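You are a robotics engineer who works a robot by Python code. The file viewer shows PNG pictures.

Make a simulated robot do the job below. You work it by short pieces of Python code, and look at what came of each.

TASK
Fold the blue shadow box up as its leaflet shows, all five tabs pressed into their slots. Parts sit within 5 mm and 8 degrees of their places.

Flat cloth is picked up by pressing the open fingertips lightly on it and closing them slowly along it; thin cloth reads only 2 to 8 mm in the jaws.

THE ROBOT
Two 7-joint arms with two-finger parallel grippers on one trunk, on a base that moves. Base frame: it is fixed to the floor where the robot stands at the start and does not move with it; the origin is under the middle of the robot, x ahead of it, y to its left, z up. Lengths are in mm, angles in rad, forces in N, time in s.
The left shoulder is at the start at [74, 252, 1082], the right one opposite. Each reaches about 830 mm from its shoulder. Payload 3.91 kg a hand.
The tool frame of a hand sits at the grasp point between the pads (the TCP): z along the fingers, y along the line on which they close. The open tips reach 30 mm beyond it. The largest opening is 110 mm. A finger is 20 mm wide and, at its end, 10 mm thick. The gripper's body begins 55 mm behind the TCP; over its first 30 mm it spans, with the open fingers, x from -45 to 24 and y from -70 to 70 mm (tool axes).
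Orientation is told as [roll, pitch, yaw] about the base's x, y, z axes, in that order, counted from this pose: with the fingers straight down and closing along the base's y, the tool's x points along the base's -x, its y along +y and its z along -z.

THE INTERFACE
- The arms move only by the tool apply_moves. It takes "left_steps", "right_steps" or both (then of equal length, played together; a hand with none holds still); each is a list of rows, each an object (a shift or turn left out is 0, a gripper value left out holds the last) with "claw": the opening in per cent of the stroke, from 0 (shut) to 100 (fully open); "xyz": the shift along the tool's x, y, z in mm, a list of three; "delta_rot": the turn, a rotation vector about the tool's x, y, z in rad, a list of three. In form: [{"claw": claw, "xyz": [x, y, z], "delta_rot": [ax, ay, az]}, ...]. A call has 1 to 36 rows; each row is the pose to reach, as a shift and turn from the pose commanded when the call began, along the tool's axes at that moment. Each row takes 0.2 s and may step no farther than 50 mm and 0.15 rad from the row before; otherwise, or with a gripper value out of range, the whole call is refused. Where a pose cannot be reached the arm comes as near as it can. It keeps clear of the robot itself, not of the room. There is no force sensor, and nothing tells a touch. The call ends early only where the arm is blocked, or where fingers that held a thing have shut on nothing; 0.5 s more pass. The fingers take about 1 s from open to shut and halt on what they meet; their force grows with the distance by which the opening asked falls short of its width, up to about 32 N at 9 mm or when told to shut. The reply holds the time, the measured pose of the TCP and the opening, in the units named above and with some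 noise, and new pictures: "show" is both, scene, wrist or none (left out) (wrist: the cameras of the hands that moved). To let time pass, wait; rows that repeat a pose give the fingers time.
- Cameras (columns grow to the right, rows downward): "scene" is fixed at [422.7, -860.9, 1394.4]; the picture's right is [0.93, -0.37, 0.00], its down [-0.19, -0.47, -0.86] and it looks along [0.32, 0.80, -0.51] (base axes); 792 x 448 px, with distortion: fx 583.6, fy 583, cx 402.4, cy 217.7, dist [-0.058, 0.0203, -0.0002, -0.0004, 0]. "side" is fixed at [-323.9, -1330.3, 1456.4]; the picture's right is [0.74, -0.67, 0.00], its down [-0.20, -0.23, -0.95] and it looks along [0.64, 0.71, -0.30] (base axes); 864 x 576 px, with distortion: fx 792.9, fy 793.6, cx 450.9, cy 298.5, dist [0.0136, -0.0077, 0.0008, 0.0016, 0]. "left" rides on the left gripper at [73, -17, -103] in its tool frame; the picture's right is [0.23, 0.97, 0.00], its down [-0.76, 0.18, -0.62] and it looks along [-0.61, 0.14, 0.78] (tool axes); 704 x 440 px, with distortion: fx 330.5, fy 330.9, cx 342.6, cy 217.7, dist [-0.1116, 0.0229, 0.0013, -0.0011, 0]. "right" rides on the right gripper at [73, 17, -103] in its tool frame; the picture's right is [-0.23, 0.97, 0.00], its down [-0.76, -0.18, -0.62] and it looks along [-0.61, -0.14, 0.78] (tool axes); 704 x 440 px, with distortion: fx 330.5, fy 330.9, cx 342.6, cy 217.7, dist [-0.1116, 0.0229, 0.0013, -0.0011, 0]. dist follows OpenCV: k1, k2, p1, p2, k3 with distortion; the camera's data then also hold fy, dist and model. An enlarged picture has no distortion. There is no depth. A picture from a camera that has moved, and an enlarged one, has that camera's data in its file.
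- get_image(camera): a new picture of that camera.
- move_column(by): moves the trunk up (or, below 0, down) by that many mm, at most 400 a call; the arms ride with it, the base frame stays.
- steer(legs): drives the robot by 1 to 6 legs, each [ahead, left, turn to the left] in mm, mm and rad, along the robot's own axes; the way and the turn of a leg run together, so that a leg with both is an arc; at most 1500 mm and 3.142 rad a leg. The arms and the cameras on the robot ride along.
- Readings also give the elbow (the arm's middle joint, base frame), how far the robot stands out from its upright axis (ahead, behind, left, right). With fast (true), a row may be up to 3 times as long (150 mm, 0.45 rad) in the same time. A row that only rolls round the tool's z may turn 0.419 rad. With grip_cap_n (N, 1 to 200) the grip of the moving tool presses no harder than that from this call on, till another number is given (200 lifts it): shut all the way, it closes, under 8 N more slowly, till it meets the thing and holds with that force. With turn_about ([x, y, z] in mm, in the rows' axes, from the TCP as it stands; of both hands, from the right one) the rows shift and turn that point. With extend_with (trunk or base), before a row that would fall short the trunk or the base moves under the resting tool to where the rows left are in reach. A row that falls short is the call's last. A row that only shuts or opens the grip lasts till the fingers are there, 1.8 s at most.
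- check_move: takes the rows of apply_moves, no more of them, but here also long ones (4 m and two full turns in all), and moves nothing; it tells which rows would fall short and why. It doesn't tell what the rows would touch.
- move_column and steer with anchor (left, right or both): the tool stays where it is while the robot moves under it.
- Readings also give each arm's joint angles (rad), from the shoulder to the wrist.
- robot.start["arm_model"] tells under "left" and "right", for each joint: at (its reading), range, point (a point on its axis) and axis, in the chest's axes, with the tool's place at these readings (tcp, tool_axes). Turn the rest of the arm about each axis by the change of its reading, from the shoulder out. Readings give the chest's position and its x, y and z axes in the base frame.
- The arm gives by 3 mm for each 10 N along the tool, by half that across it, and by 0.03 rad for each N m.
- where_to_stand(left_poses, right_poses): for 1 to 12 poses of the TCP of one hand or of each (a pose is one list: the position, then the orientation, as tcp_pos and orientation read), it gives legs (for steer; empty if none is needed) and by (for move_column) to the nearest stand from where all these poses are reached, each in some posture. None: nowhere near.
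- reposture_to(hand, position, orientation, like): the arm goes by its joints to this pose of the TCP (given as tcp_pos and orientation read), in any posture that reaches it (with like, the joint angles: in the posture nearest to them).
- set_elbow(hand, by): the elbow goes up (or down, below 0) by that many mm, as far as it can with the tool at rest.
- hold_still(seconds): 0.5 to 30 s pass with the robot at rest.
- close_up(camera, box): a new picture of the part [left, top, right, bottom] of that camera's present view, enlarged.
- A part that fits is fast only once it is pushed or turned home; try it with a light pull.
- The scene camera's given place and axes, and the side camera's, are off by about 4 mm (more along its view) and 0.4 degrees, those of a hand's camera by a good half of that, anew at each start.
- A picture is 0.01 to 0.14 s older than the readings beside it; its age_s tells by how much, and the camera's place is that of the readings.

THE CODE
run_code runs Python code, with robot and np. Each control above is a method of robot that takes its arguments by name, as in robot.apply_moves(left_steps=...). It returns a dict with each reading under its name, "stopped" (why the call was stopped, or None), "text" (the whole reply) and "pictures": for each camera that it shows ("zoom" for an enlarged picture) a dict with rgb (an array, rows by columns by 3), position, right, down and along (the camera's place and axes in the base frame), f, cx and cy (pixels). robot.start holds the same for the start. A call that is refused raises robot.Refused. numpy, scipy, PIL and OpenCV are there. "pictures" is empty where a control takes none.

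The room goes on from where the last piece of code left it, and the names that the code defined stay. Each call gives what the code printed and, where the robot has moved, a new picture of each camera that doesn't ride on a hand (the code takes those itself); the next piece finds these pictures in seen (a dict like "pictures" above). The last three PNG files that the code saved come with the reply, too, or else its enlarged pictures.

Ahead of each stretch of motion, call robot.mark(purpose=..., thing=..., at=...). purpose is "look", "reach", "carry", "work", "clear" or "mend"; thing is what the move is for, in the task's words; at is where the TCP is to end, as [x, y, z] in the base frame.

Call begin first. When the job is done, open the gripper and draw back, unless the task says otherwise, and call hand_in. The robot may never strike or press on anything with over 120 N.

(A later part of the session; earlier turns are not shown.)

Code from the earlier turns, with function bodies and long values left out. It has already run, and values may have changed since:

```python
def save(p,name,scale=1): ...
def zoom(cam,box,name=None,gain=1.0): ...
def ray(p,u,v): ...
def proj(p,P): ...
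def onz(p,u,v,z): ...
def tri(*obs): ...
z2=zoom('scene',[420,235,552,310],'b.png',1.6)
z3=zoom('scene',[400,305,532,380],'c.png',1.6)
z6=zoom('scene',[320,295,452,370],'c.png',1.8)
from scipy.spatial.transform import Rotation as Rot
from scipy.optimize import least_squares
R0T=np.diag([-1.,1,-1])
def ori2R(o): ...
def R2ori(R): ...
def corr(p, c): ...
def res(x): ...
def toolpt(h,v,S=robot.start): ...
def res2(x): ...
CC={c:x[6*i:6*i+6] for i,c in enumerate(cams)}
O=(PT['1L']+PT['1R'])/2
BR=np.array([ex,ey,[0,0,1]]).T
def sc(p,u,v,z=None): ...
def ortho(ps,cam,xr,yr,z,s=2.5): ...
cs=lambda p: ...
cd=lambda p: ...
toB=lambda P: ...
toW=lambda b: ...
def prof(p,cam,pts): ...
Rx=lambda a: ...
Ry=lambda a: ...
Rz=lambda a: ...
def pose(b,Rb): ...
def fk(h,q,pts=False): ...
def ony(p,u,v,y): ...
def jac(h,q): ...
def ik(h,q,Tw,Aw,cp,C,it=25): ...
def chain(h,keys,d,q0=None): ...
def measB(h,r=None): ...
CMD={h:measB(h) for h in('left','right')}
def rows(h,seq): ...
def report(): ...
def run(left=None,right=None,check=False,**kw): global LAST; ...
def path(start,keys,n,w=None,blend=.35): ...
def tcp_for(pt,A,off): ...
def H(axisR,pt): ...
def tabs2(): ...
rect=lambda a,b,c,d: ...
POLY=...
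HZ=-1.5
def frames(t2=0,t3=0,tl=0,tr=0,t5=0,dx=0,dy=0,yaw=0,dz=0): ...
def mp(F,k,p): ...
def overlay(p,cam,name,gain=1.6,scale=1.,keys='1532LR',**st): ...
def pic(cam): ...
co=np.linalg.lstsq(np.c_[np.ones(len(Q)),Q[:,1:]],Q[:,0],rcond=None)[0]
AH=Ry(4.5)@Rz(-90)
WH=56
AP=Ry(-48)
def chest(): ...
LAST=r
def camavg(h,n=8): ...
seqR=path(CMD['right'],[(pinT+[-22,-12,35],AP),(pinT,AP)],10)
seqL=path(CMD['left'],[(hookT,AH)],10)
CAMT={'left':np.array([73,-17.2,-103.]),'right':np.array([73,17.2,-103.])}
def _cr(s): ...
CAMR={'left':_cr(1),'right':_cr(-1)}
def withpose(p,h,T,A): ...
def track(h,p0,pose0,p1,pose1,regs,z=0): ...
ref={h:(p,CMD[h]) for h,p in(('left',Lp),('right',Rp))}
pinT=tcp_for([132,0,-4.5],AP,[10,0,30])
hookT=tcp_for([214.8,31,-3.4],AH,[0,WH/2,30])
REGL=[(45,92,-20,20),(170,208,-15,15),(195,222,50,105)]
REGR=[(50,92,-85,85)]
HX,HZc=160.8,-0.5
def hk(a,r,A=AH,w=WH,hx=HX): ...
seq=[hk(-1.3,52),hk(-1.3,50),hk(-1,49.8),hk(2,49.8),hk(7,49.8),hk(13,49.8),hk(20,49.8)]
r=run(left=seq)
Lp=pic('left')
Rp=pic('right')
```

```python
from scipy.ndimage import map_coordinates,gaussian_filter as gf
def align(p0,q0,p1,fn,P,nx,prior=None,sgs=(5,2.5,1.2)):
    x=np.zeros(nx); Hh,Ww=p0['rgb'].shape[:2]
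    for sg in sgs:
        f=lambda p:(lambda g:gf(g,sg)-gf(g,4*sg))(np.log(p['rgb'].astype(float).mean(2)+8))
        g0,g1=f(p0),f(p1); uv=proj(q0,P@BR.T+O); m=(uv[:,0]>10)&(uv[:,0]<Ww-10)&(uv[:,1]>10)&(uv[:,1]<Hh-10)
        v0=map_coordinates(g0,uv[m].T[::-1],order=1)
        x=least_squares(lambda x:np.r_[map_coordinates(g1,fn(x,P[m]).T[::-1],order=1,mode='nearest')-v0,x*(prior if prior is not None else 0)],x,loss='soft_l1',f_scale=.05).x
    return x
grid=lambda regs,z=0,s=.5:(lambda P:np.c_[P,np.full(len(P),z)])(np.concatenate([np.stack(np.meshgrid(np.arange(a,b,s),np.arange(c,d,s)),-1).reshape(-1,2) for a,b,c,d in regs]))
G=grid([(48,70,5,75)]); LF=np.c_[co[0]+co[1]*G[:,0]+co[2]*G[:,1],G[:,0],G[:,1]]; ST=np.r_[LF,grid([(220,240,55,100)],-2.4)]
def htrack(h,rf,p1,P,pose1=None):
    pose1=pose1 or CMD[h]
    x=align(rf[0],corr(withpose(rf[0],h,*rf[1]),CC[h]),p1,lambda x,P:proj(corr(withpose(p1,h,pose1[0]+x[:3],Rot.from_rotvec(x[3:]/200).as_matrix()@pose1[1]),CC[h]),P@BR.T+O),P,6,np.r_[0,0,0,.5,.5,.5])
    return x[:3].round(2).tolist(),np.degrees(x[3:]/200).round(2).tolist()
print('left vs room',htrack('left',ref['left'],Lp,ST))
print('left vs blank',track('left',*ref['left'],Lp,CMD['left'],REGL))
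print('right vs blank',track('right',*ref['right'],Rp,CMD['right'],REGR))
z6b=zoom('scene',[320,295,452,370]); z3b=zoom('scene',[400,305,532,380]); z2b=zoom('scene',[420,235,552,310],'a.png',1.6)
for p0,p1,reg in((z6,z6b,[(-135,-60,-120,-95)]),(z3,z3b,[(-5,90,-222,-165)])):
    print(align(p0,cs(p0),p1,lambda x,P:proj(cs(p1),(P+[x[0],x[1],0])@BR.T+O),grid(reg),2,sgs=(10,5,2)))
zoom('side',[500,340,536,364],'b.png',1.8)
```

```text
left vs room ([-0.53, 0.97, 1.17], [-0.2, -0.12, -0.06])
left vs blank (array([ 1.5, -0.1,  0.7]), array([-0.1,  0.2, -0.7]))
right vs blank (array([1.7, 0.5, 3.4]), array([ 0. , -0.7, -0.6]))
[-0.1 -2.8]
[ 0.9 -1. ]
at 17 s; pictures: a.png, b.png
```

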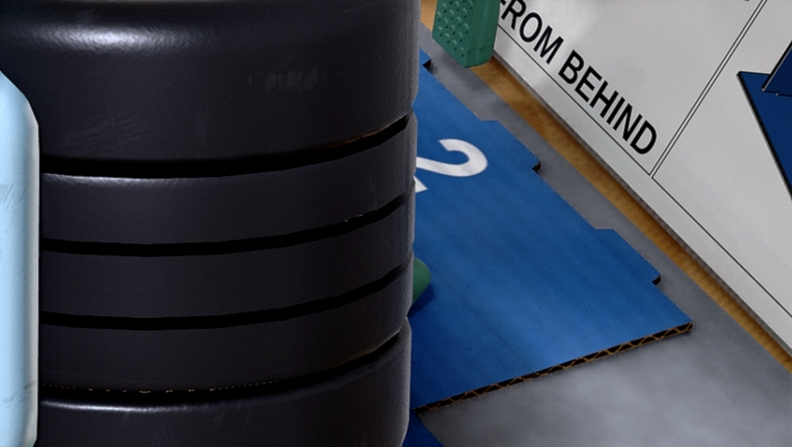

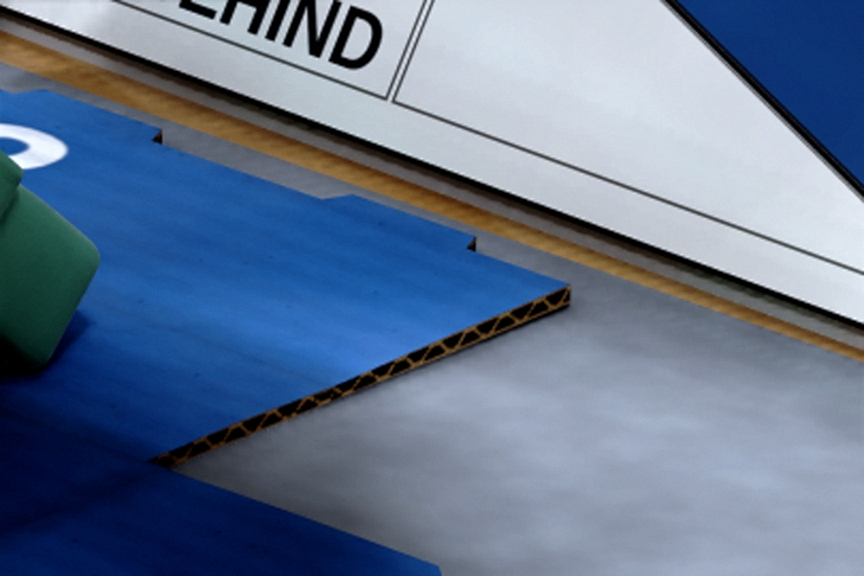

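```python
AH=Rz(.7)@Ry(4.5)@Rz(-90); HX=158.85
def hk(a,r,y=32):
    a=np.radians(a); return (tcp_for([HX+r*np.cos(a),y,HZc+r*np.sin(a)],AH,[0,WH/2,30]),AH,None)
seq=[hk(12,54),hk(4,54.8),hk(-1.8,54.3),hk(-1.8,52.5),hk(-1.6,49.9)]+[hk(a,r) for a,r in zip((3,11,21,32,43,54,62),(49.1,48.5,47.9,47.3,46.8,46.3,46))]
pinT=tcp_for([132,0,-6],AP,[10,0,30]); sr=path(CMD['right'],[(pinT,AP)],2)
run(left=seq,right=sr,check=True)
robot.mark(purpose='work',thing='flap 2 of the shadow box',at=list(toW(seq[-1][0])))
r=run(left=seq,right=sr,show='wrist')
Lp=pic('left');Rp=pic('right')
overlay(r['pictures']['left'],'left','a.png',1.5,1.6,t2=62,dz=.5,dx=-4,dy=-3,yaw=1.5); save(np.clip(Rp['rgb']*1.8,0,255).astype(np.uint8),'b.png',1.4)
sz=zoom('side',[455,315,545,375],'c.png',1.6)
```

```text
every row is in reach
t 19.6 stopped: None
left at [154.7  31.2  73.4] err [-0.2 -0.4  1.2] rot err [-0.1 -0.4  0.1] w 55.6 q [2.05, 0.11, -1.5, 0.96, 1.54, -1.63, -0.68]
right at [117.9   1.3  27.1] err [1.5 1.3 5.6] rot err [-0.  -0.9 -0.2] w 110.0 q [2.06, 0.16, -1.9, 1.7, 0.59, -1.33, 1.79]
at 20 s; pictures: scene, side, a.png, b.png, c.png
```

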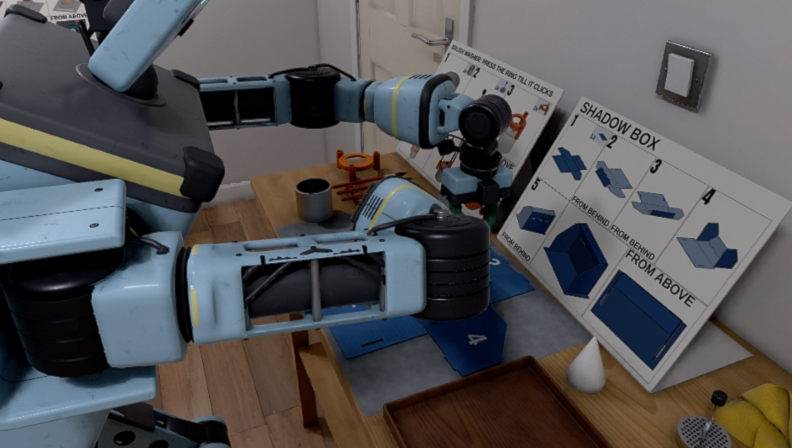

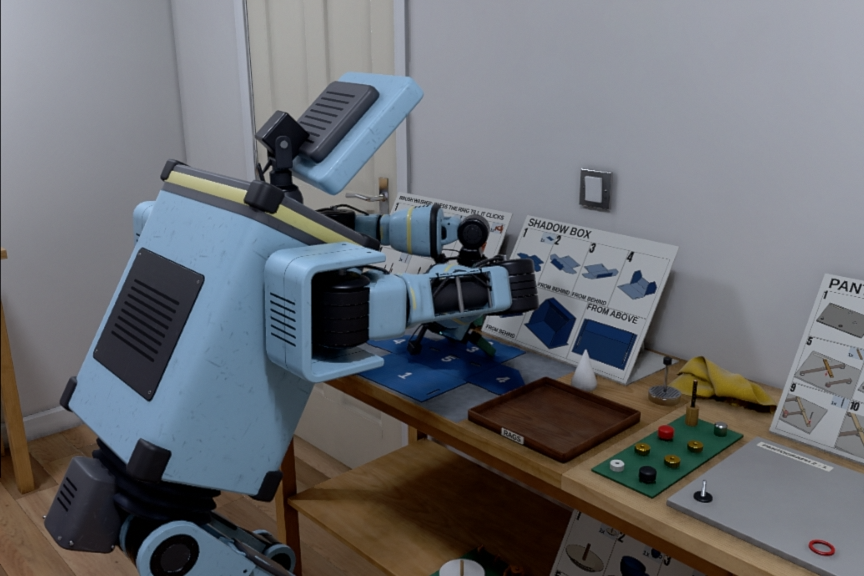

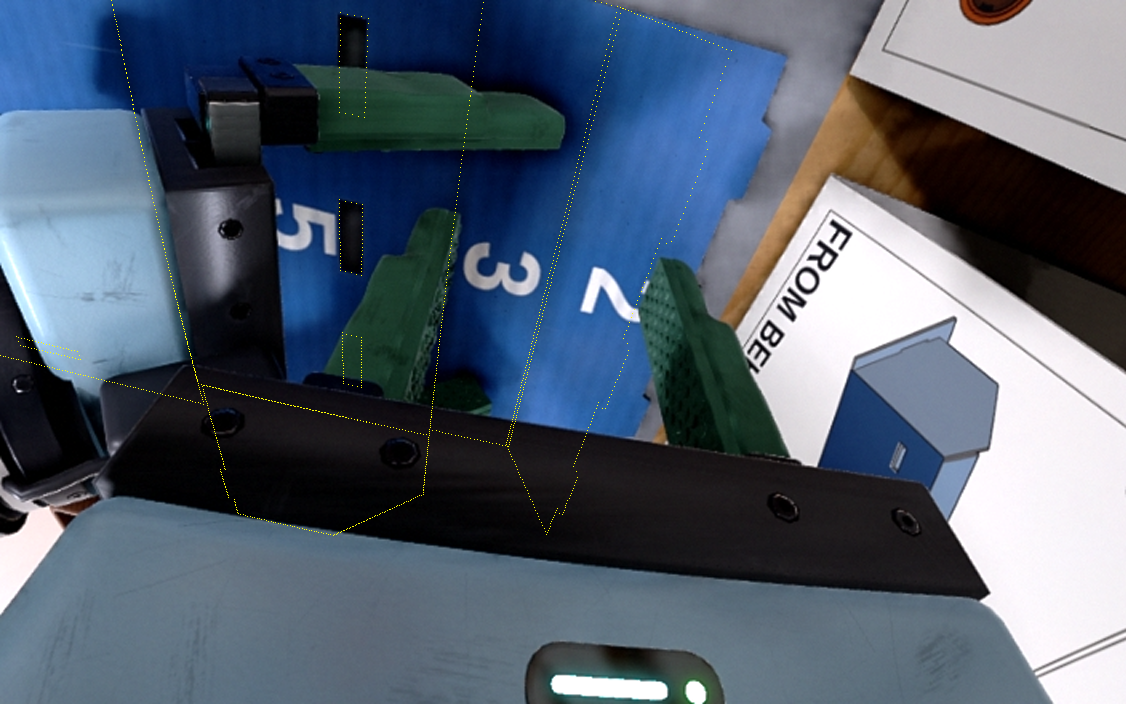

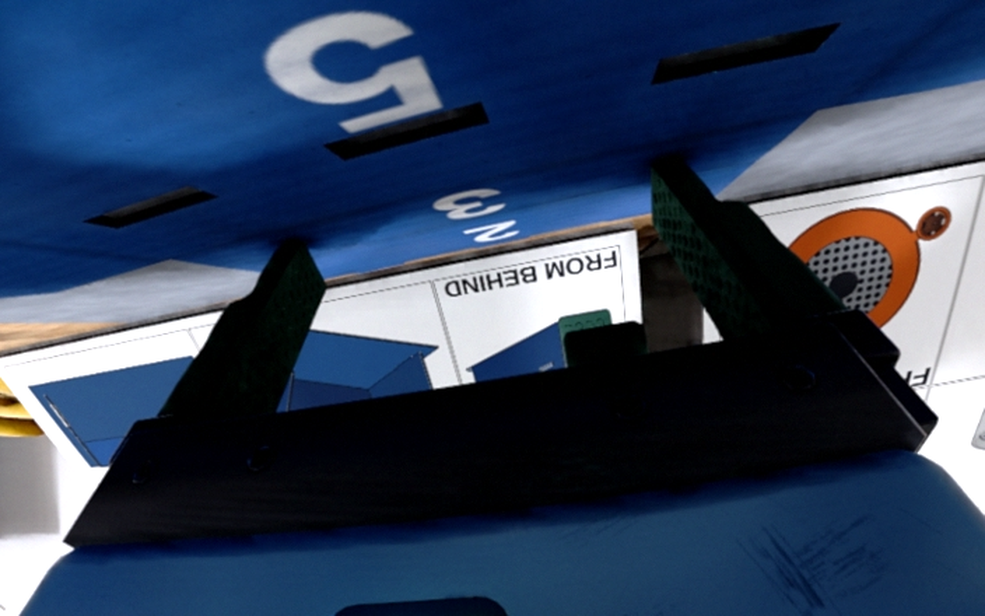

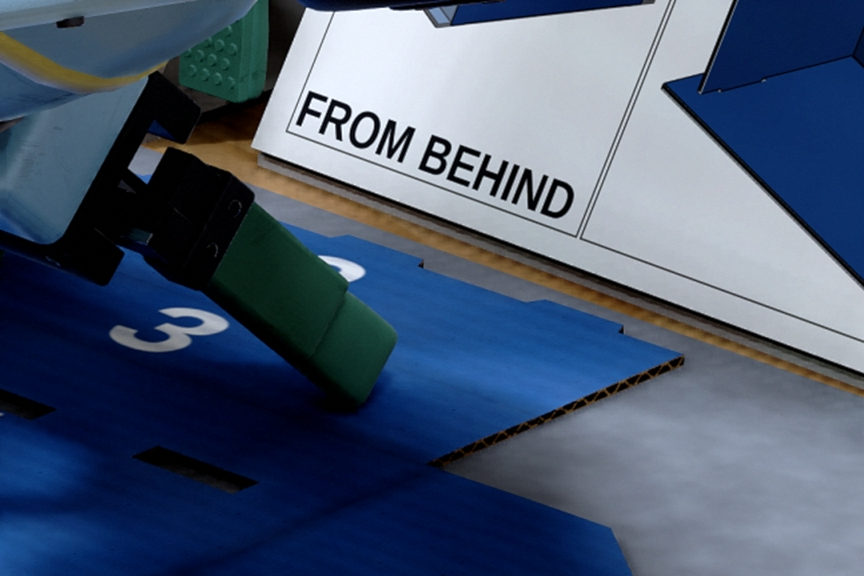

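```python
print('right vs blank',track('right',*ref['right'],Rp,CMD['right'],REGR))
G=grid([(-180,60,8,40)]); LF2=np.c_[co[0]+co[1]*G[:,0]+co[2]*G[:,1],G[:,0],G[:,1]]; LF2=LF2[(LF2[:,1]>-90)]
print('right vs room',htrack('right',ref['right'],Rp,LF2,(CMD['right'][0]+[0,0,5],Ry(-.8)@AP)))
z6b=zoom('scene',[320,295,452,370]); z3b=zoom('scene',[400,305,532,380]); z2b=zoom('scene',[420,235,552,310])
for p0,p1,reg,g in((z6,z6b,[(-135,-60,-120,-95)],[0,-6]),(z3,z3b,[(-5,90,-222,-165)],[2,-2]),(z2,z2b,[(185,222,-100,-45)],[-1,2])):
    print(g+align(p0,cs(p0),p1,lambda x,P:proj(cs(p1),(P+[x[0]+g[0],x[1]+g[1],0])@BR.T+O),grid(reg),2,sgs=(10,5,2)))
zoom('right',[440,95,520,145],'a.png',3); zoom('right',[170,155,250,205],'b.png',3); zoom('side',[480,338,510,360],'c.png',2.2)
```

```text
right vs blank (array([4. , 0.3, 4.8]), array([ 0. , -0.8, -1.9]))
right vs room ([-0.11, -0.23, -0.42], [-0.01, 0.04, 0.22])
[-0.5 -7.5]
[ 2.2 -2.8]
[-1.4  2.6]
at 20 s; pictures: a.png, b.png, c.png
```

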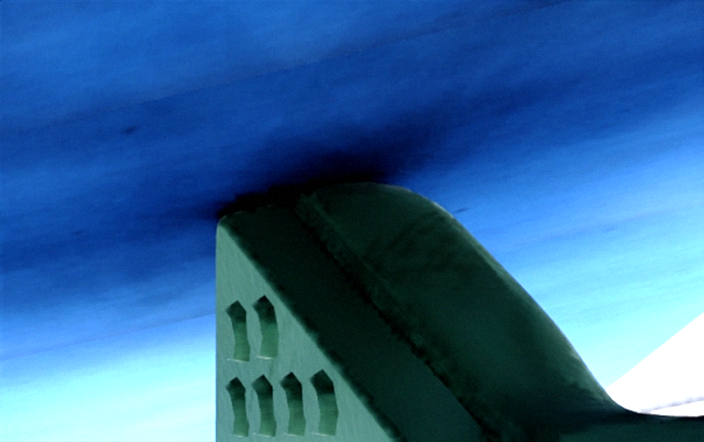

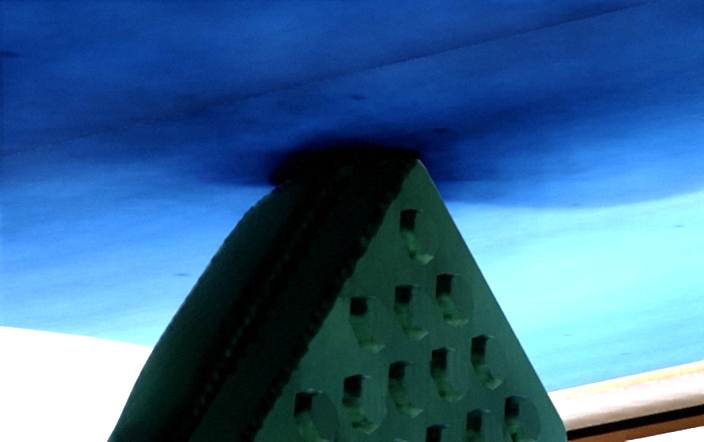

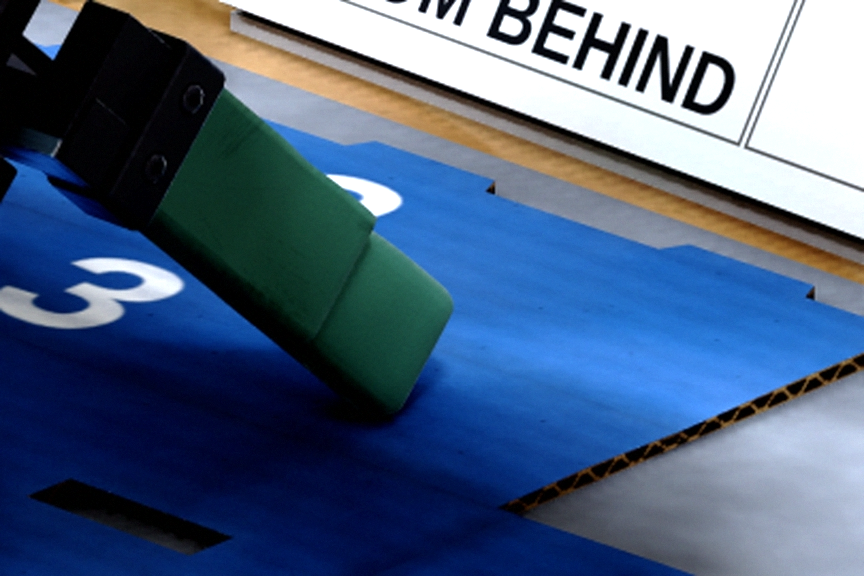

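```python
BS=dict(dx=-4.04,dy=-4.21,yaw=1.9,dz=.6)
OFF={'left':np.array([-.5,-.3,-.4]),'right':np.array([1.2,1.3,.6])}   # true minus commanded
def B(p,h=None):
    q=mp(frames(**BS),'1',p); return q-OFF[h] if h else q
def cmdpose(h,pt,A,off,w=None):
    A=Rz(BS['yaw'])@A; return (tcp_for(B(pt,h),A,off),A,w)
AP=Rz(.2)@Ry(-48); PC=[10,0,30]
sr=[cmdpose('right',p,AP,PC,106) for p in([136,0,1],[126,0,8],[106,0,11],[88,0,9],[82,0,4],[81.4,0,0],[81.4,0,-3],[81.4,0,-5])]
AH=Ry(9)@Rz(-90); WH=100; HC=[0,WH/2,30]
e=cmdpose('left',[216.5,31,-.7],AH,HC)
sl=path(CMD['left'],[(e[0]+[2,0,22],e[1]),e],8,WH)
run(left=sl,right=sr,check=True)
robot.mark(purpose='mend',thing='slots of panel 5 and edge of flap 2',at=list(toW(sr[-1][0])))
r=run(left=sl,right=sr)
Lp=pic('left');Rp=pic('right')
overlay(Lp,'left','a.png',1.6,1.6,**BS); overlay(Rp,'right','b.png',2.4,1.6,**BS)
sz=zoom('side',[455,315,545,375],'c.png',1.9)
```

```text
every row is in reach
t 21.6 stopped: None
left at [166.3  33.9  37.4] err [-0.9  1.1 -0.4] rot err [-0.1 -0.2  0.3] w 99.9 q [1.99, 0.0, -1.5, 0.7, 1.55, -1.64, -0.81]
right at [60.4 -2.3 25.4] err [-0.1  1.1  2.9] rot err [ 0.  -0.4 -0.1] w 106.0 q [2.05, 0.2, -1.91, 1.9, 0.55, -1.44, 1.87]
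at 22 s; pictures: scene, side, a.png, b.png, c.png
```

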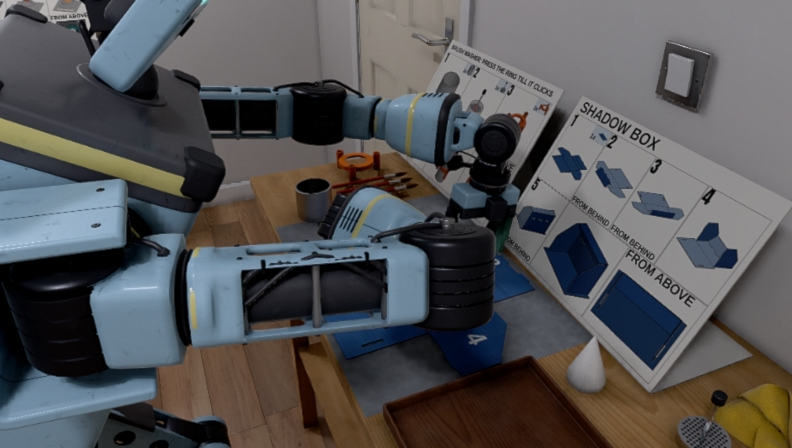

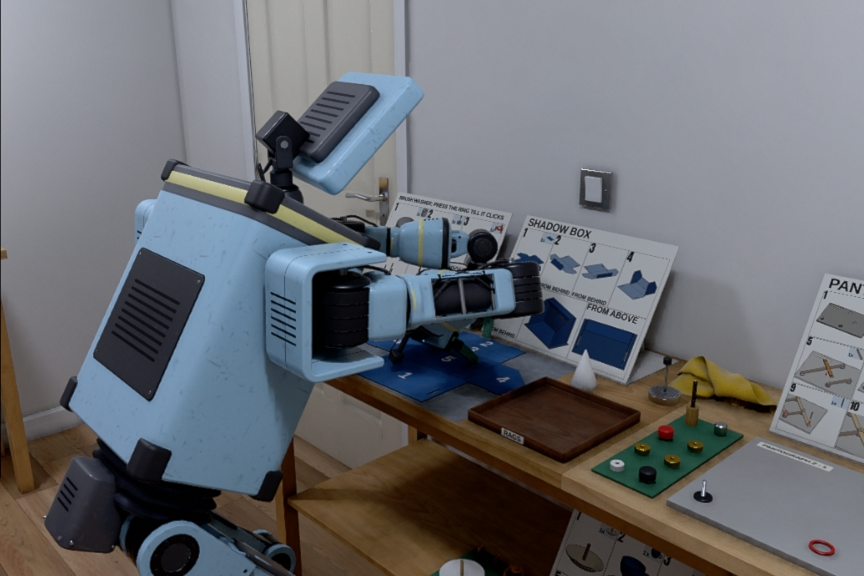

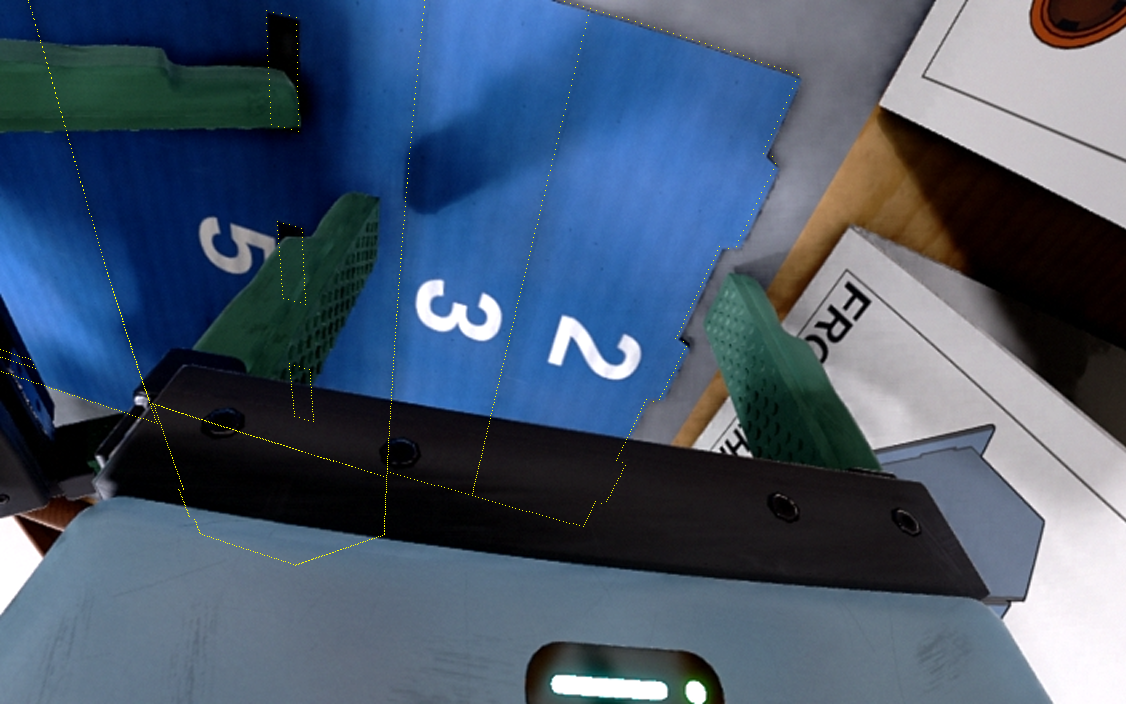

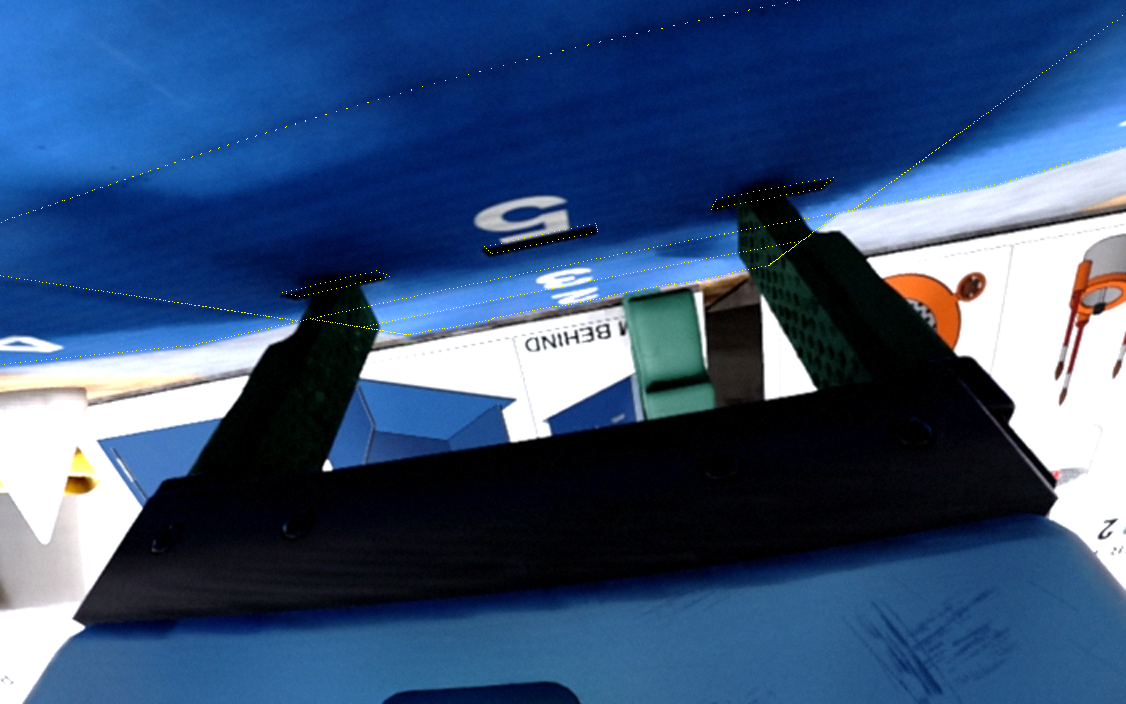

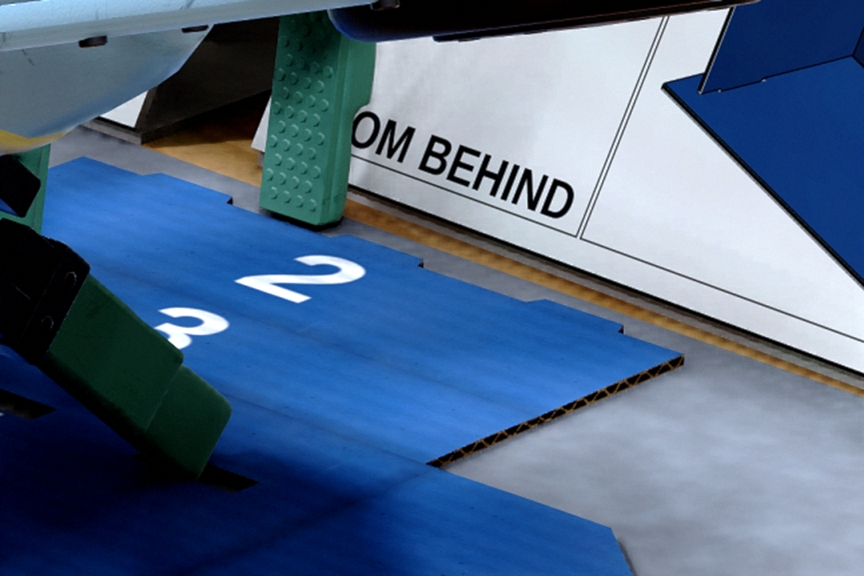

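```python
def gam(p,name,g=.5):
    a=p['rgb'].astype(float)/255; save((np.clip(a*1.3,0,1)**g*255).astype(np.uint8),name)
gam(zoom('side',[458,357,482,373]),'a.png',.45); gam(zoom('right',[435,100,535,160]),'b.png',.4); gam(zoom('left',[130,0,240,95]),'c.png',.45)
```

```text
at 22 s; pictures: a.png, b.png, c.png
```

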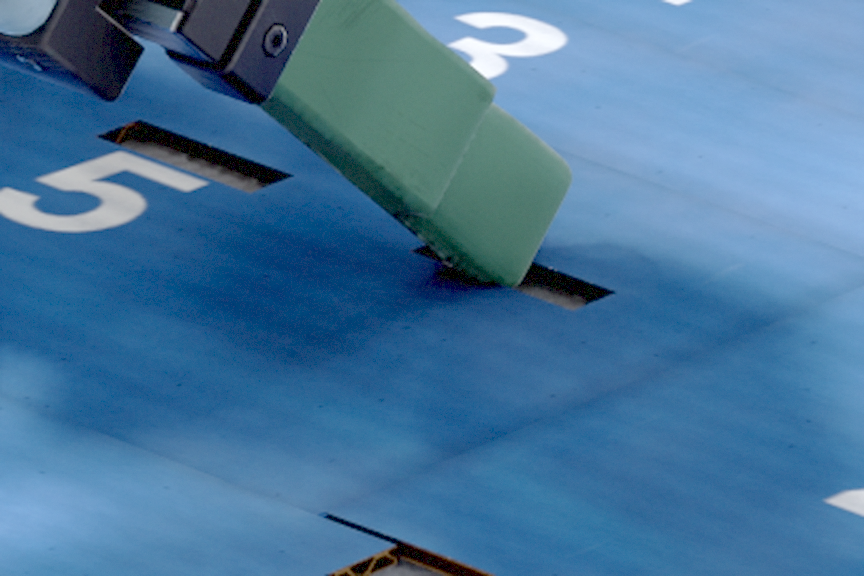

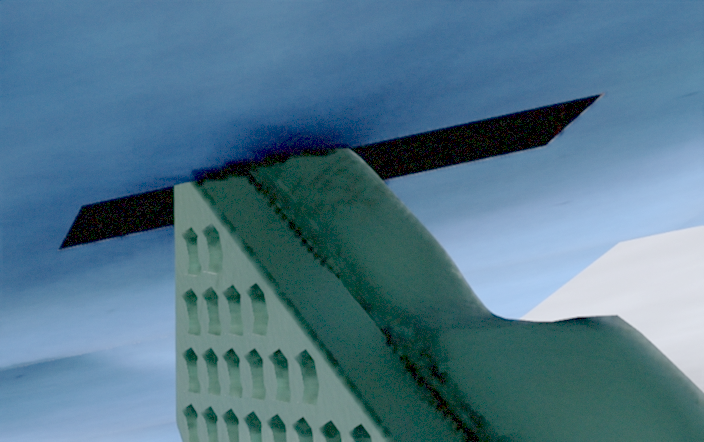

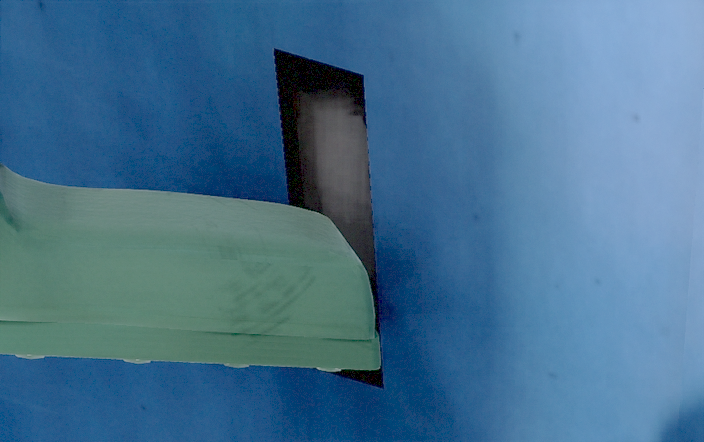

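```python
sr=[cmdpose('right',[82.6,0,-4.8],AP,PC,100),cmdpose('right',[82.8,0,-4.6],AP,PC,95),cmdpose('right',[82.8,0,-4.6],AP,PC,91)]
robot.mark(purpose='mend',thing='slots of panel 5',at=list(toW(sr[-1][0])))
r=run(right=sr)
gam(zoom('side',[458,357,482,373]),'a.png',.45); gam(zoom('right',[415,100,515,160]),'b.png',.4); gam(zoom('right',[170,150,270,210]),'c.png',.4)
```

```text
t 22.5 stopped: None
left at [166.2  33.9  37.5] err [-1.   1.1 -0.3] rot err [-0.2 -0.2  0.3] w 99.9 q [1.99, 0.01, -1.5, 0.7, 1.55, -1.63, -0.81]
right at [60.6 -2.5 25.5] err [-1.3  0.9  2.6] rot err [ 0.  -0.1 -0.1] w 92.2 q [2.05, 0.2, -1.91, 1.9, 0.55, -1.44, 1.87]
at 23 s; pictures: scene, side, a.png, b.png, c.png
```

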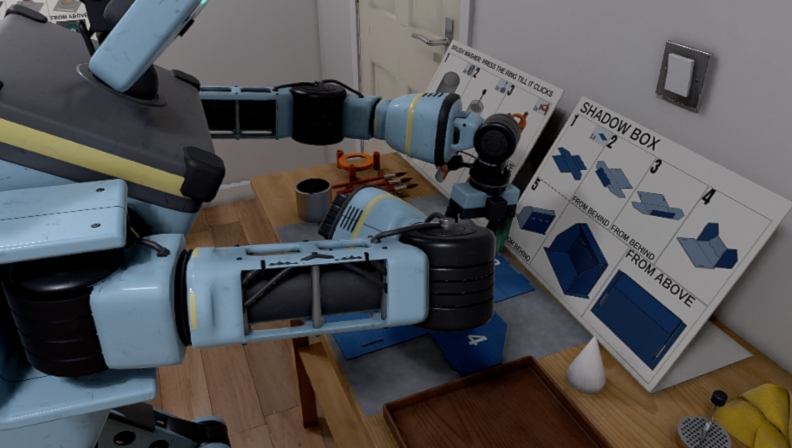

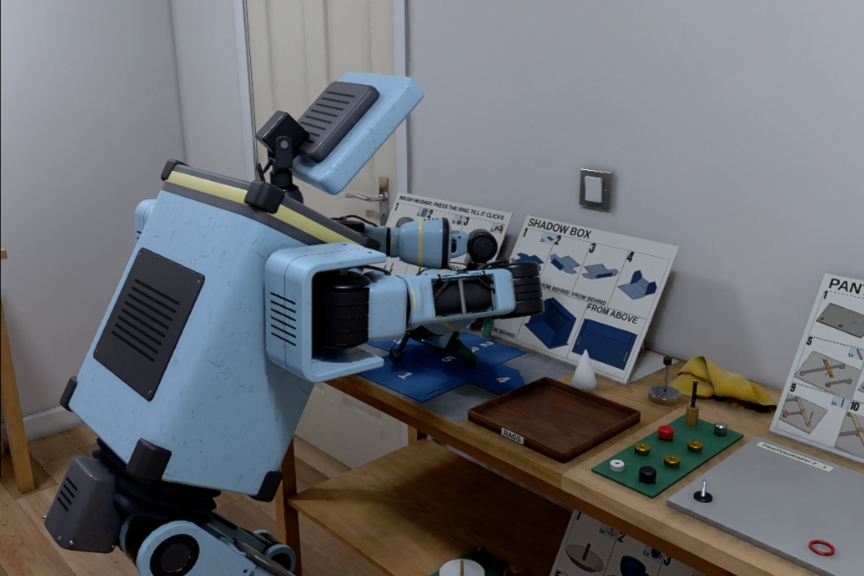

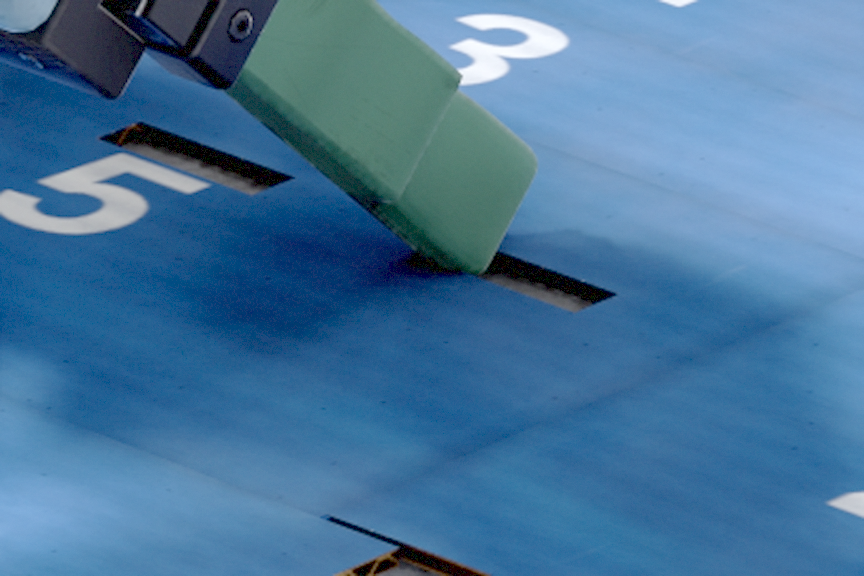

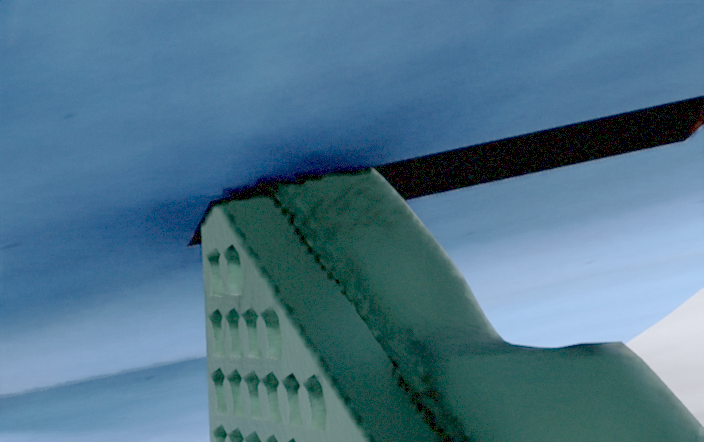

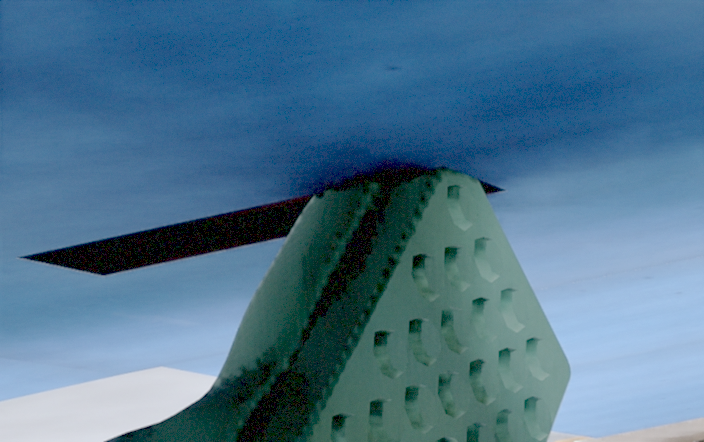

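```python
sr=[cmdpose('right',p,AP,PC) for p in([81.2,0,-2.2],[80.9,0,2.5],[80.7,0,6.3])]
robot.mark(purpose='mend',thing='panel 5 of the shadow box',at=list(toW(sr[-1][0])))
r=run(right=sr)
gam(zoom('side',[440,315,545,385]),'a.png',.6); gam(pic('right'),'b.png',.5); gam(pic('left'),'c.png',.6)
```

```text
t 23.4 stopped: None
left at [166.5  33.8  37.4] err [-0.7  1.  -0.4] rot err [-0.2 -0.2  0.3] w 99.9 q [1.99, 0.01, -1.5, 0.7, 1.55, -1.64, -0.81]
right at [59.1 -3.9 34.4] err [-0.8 -0.5  0.6] rot err [ 0.  -0.  -0.1] w 92.2 q [2.06, 0.21, -1.89, 1.92, 0.57, -1.45, 1.86]
at 23 s; pictures: scene, side, a.png, b.png, c.png
```

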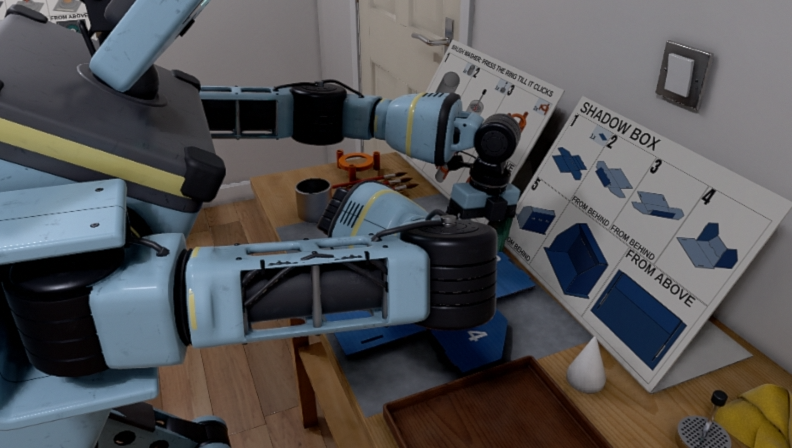

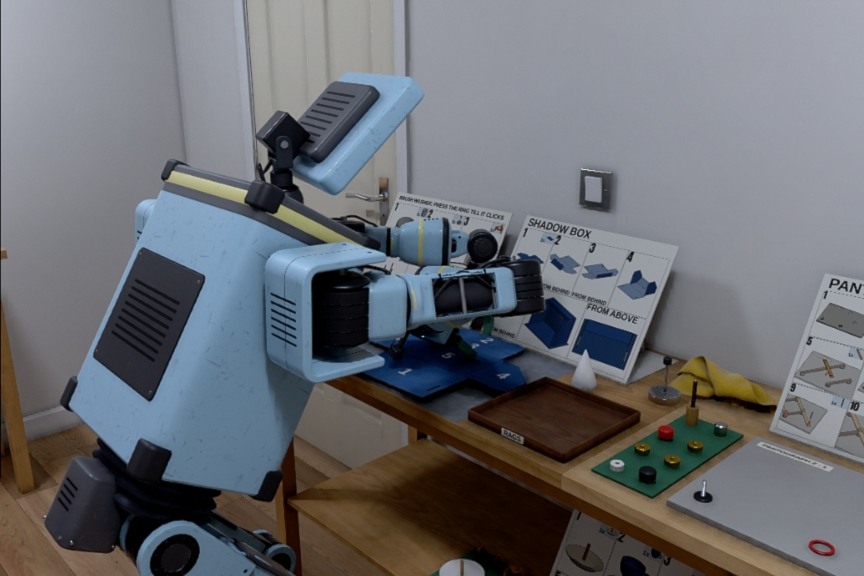

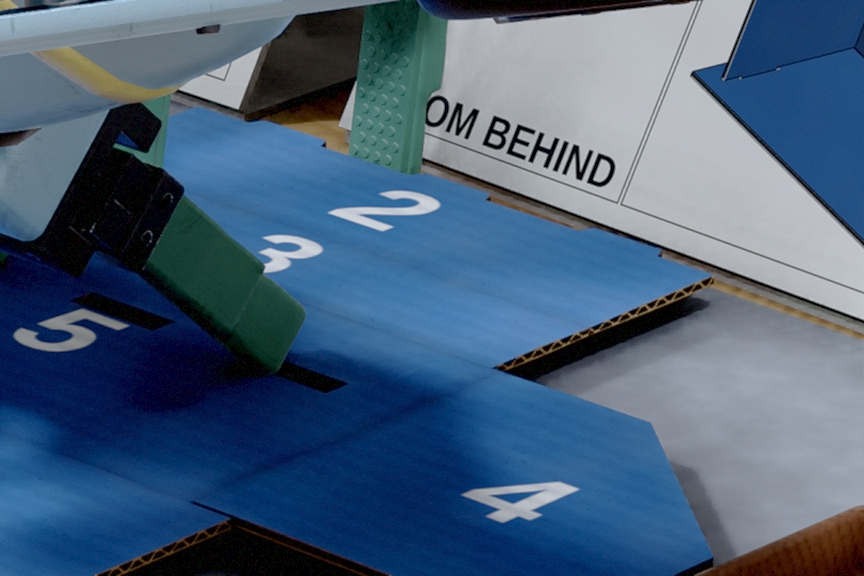

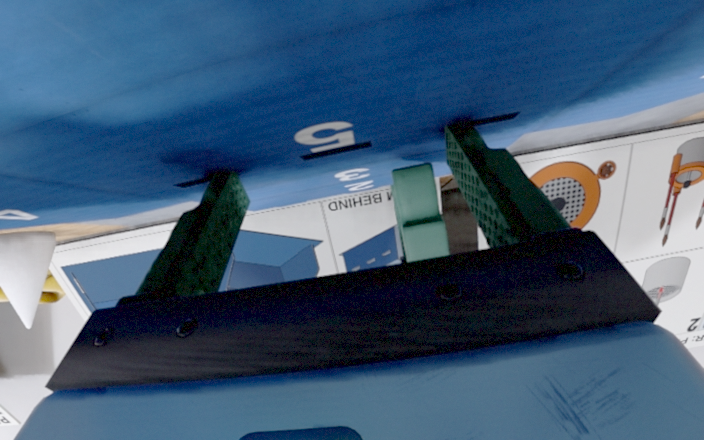

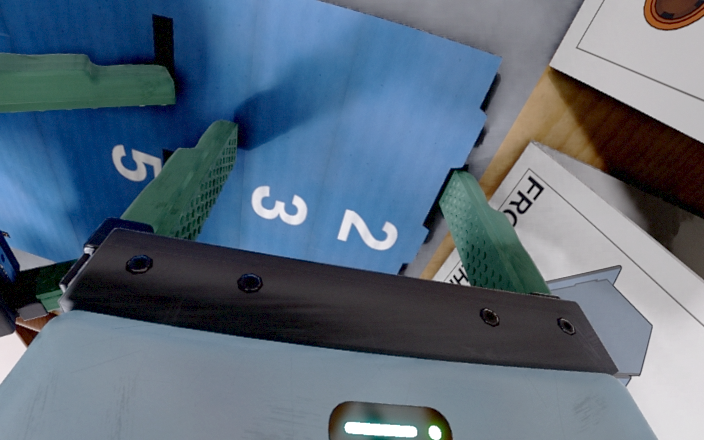

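```python
sz=zoom('side',[440,315,545,385]); Lp=pic('left'); Rp=pic('right')
def edgefit(pics,st,free,keys='1532LR',rng=(8,5,3,2),prior=None,verbose=True):
    """fit the model's outlines (blue inside, other outside) to the pictures"""
    st=dict(st); x0=np.array([st.get(k,0.) for k in free],float); x=x0.copy()
    Sm=[]
    for k in keys:
        for j,poly in enumerate(POLY[k]):
            P=np.array(poly+poly[:1],float); ar=np.sum(P[:-1,0]*P[1:,1]-P[1:,0]*P[:-1,1]); sg=np.sign(ar)*(1 if j==0 else -1)
            for a,b in zip(P,P[1:]):
                L=np.linalg.norm(b-a)
                if L<5: continue
                t=(b-a)/L; n=sg*np.array([t[1],-t[0]])
                for s in np.arange(2,L-1.5,2.5): Sm.append((k,a+t*s,t,n))
    K=np.array([s[0] for s in Sm]); P2=np.array([s[1] for s in Sm]); T2=np.array([s[2] for s in Sm]); N2=np.array([s[3] for s in Sm])
    def W(x,P2,Z):
        F=frames(**{**st,**dict(zip(free,x))}); M=np.array([F[k] for k in K]); return np.einsum('nij,nj->ni',M,np.c_[P2,Z,np.ones(len(P2))])[:,:3]@BR.T+O
    for R_ in rng:
        obs=[]
        for p,cam in pics:
            q=corr(p,CC[cam]); a=p['rgb'].astype(float); bl=gf(np.clip(a[...,2]-.5*(a[...,0]+a[...,1])-.08*a[...,2],0,None),.7)
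            z0=np.zeros(len(K)); up=W(x,P2,z0+1)-W(x,P2,z0); vw=q['position']-W(x,P2,z0); dist=np.linalg.norm(vw,axis=1); cs_=(up*vw).sum(1)/dist
            Z=np.where(cs_>0,0,-3.); uv=proj(q,W(x,P2,Z)); t=proj(q,W(x,P2+T2,Z))-uv; nn=proj(q,W(x,P2+N2,Z))-uv
            t/=np.linalg.norm(t,axis=1)[:,None]; n=np.c_[t[:,1],-t[:,0]]; n*=np.sign((n*nn).sum(1))[:,None]
            ppm=q['f']/dist; ss=np.linspace(-1,1,41)[None]*(R_*.5*ppm+1.5)[:,None]; X=uv[:,None]+n[:,None]*ss[...,None]
            g=lambda X:map_coordinates(bl,[X[...,1],X[...,0]],order=1,mode='nearest')
            vi,vo=g(X-1.3*n[:,None]),g(X+1.3*n[:,None]); d=vi-vo; i=d.argmax(1); ar=np.arange(len(i))
            ok=(d[ar,i]>4)&(d[ar,i]>.5*vi[ar,i])&(i>0)&(i<40)&(uv>5).all(1)&(uv<np.array(a.shape[1::-1])-5).all(1)&(-(vw@q['along'])>.55*dist)&(abs(cs_)>.12)
            obs.append((q,Z,ok,X[ar,i],n,ppm))
        pr=np.array([(prior or {}).get(k,20.) for k in free])
        so=least_squares(lambda x:np.concatenate([(((proj(q,W(x,P2,Z))-Y)*n).sum(1)/ppm)[ok] for q,Z,ok,Y,n,ppm in obs]+[(x-x0)/pr]),x,loss='cauchy',f_scale=max(.4,R_/5)); x=so.x
    st.update({k:round(float(v),2) for k,v in zip(free,x)})
    if verbose: print(st,[int(o[2].sum()) for o in obs],'med %.2f'%np.median(abs(so.fun)))
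    return st
_fr=frames
def frames(t2=0,t3=0,tl=0,tr=0,t5=0,dx=0,dy=0,yaw=0,dz=0,tilt=0,roll=0):
    F={}; F['1']=H(Rz(yaw),[0,0,0]); F['1'][:3,3]+=[dx,dy,dz]; F['1']=F['1']@H(Ry(-tilt),[-130,0,-3])@H(Rx(roll),[0,0,0])
    F['5']=F['1']@H(Ry(-t5),[0,0,HZ]); F['3']=F['5']@H(Ry(-t3),[120,0,HZ]); F['2']=F['3']@H(Ry(-t2),[160,0,HZ])
    F['L']=F['5']@H(Rx(tl),[0,101,HZ]); F['R']=F['5']@H(Rx(-tr),[0,-101,HZ]); return F
s1=edgefit([(sz,'side')],dict(BS,tilt=2.4,dx=-5),['dx','dy','yaw','tilt'])
s2=edgefit([(Lp,'left')],dict(BS,tilt=2.4,dx=-5),['dx','dy','yaw','tilt'])
s3=edgefit([(Lp,'left'),(sz,'side'),(Rp,'right'),(zoom('scene',[320,255,552,385]),'scene')],dict(BS,tilt=2.4,dx=-5),['dx','dy','yaw','tilt','t5','t3','tr'])
overlay(sz,'side','a.png',1.8,**s3); overlay(Lp,'left','b.png',1.5,1.6,**s3)
print('edge',mp(frames(**s3),'2',[212.3,31,-3]),mp(frames(**s2),'2',[212.3,31,-3]))
T,A=measB('left'); print('pad tip',T+A@R0T@np.array(HC))
T,A=measB('right'); print('pin corner',T+A@R0T@np.array(PC),'slot',mp(frames(**s3),'5',[81.4,0,0]))
```

```text
{'dx': 8.36, 'dy': 4.84, 'yaw': 1.86, 'dz': 0.6, 'tilt': 0.5} [261] med 0.11
{'dx': -4.65, 'dy': -6.06, 'yaw': 1.78, 'dz': 0.6, 'tilt': 2.34} [95] med 0.07
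{'dx': -3.8, 'dy': -6.03, 'yaw': 1.62, 'dz': 0.6, 'tilt': 4.06, 't5': -3.81, 't3': -0.33, 'tr': 0.01} [95, 260, 231, 193] med 0.27
edge [207.1  30.9   7.2] [206.3  31.5  11.6]
pad tip [211.3  35.4   0.1]
pin corner [74.7 -3.4  6.9] slot [77.1 -3.7 10.2]
at 23 s; pictures: a.png, b.png
```

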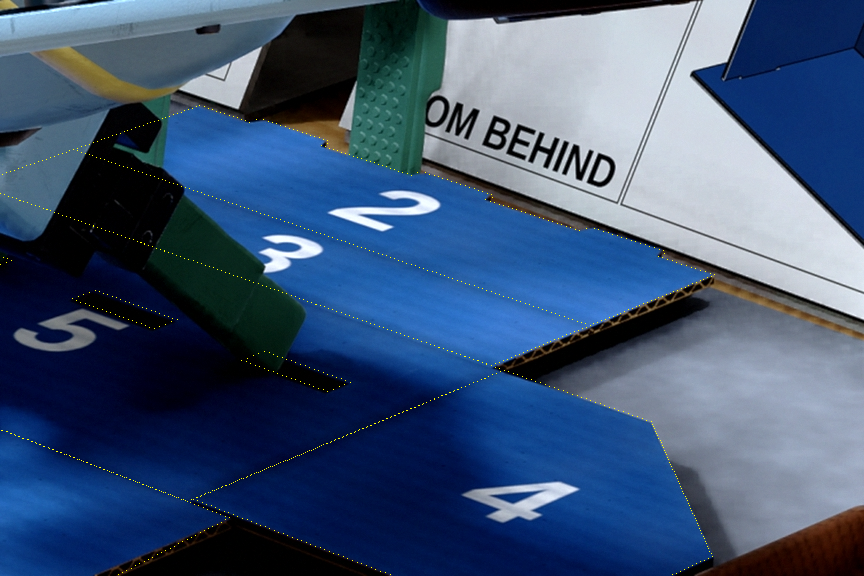

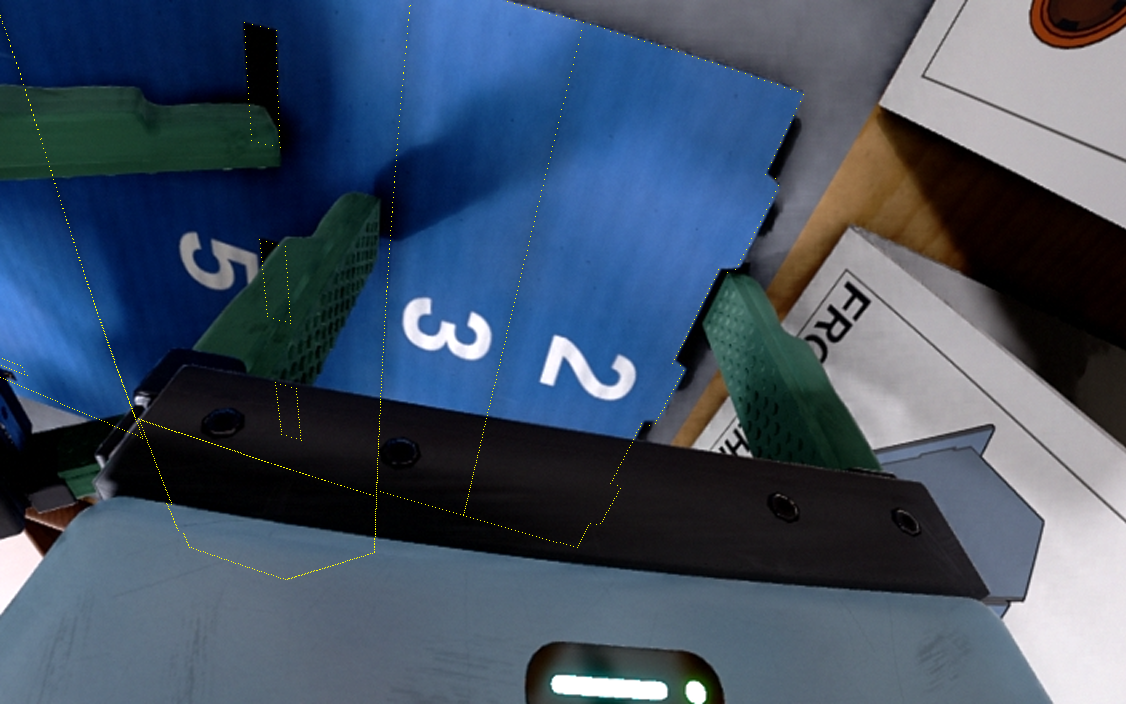

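```python
sr0=cmdpose('right',[80.7,0,6.3],AP,PC)
sr=[sr0,sr0]+[cmdpose('right',p,AP,PC) for p in([81,0,1.5],[81.4,0,-3],[81.6,0,-4.8])]
BS=dict(dx=-4.3,dy=-6.,yaw=1.65,dz=.6); OFF['left']=np.array([-.8,1.,-.3])
def padpt(a,r): a=np.radians(a); return [160+r*np.cos(a),31.5,-1.5+r*np.sin(a)]
HC2=[0,WH/2,22.5]
sl=[cmdpose('left',p,AH,HC2) for p in [[214.5,33,6.4],[211,32,6.5],[209,31.5,8.5],padpt(17,48.8),padpt(25,48),padpt(35,47),padpt(45,45.5),padpt(52,44)]]
run(left=sl,right=sr,check=True)
robot.mark(purpose='work',thing='flap 2 of the shadow box',at=list(toW(sl[-1][0])))
r=run(left=sl,right=sr)
sz=zoom('side',[440,305,545,375]); Lp=pic('left'); Rp=pic('right')
gam(sz,'a.png',.6); gam(Rp,'b.png',.5); gam(Lp,'c.png',.6)
```

```text
every row is in reach
t 25.4 stopped: None
left at [140.9  31.3  67.8] err [4.1 2.7 3.7] rot err [-0.1 -1.8  0.6] w 101.7 q [2.02, 0.12, -1.47, 0.99, 1.55, -1.67, -0.63]
right at [57.4 -2.7 25.9] err [-3.3  0.7  3.2] rot err [-0.   0.3  0.3] w 92.5 q [2.06, 0.2, -1.92, 1.92, 0.56, -1.44, 1.87]
at 25 s; pictures: scene, side, a.png, b.png, c.png
```

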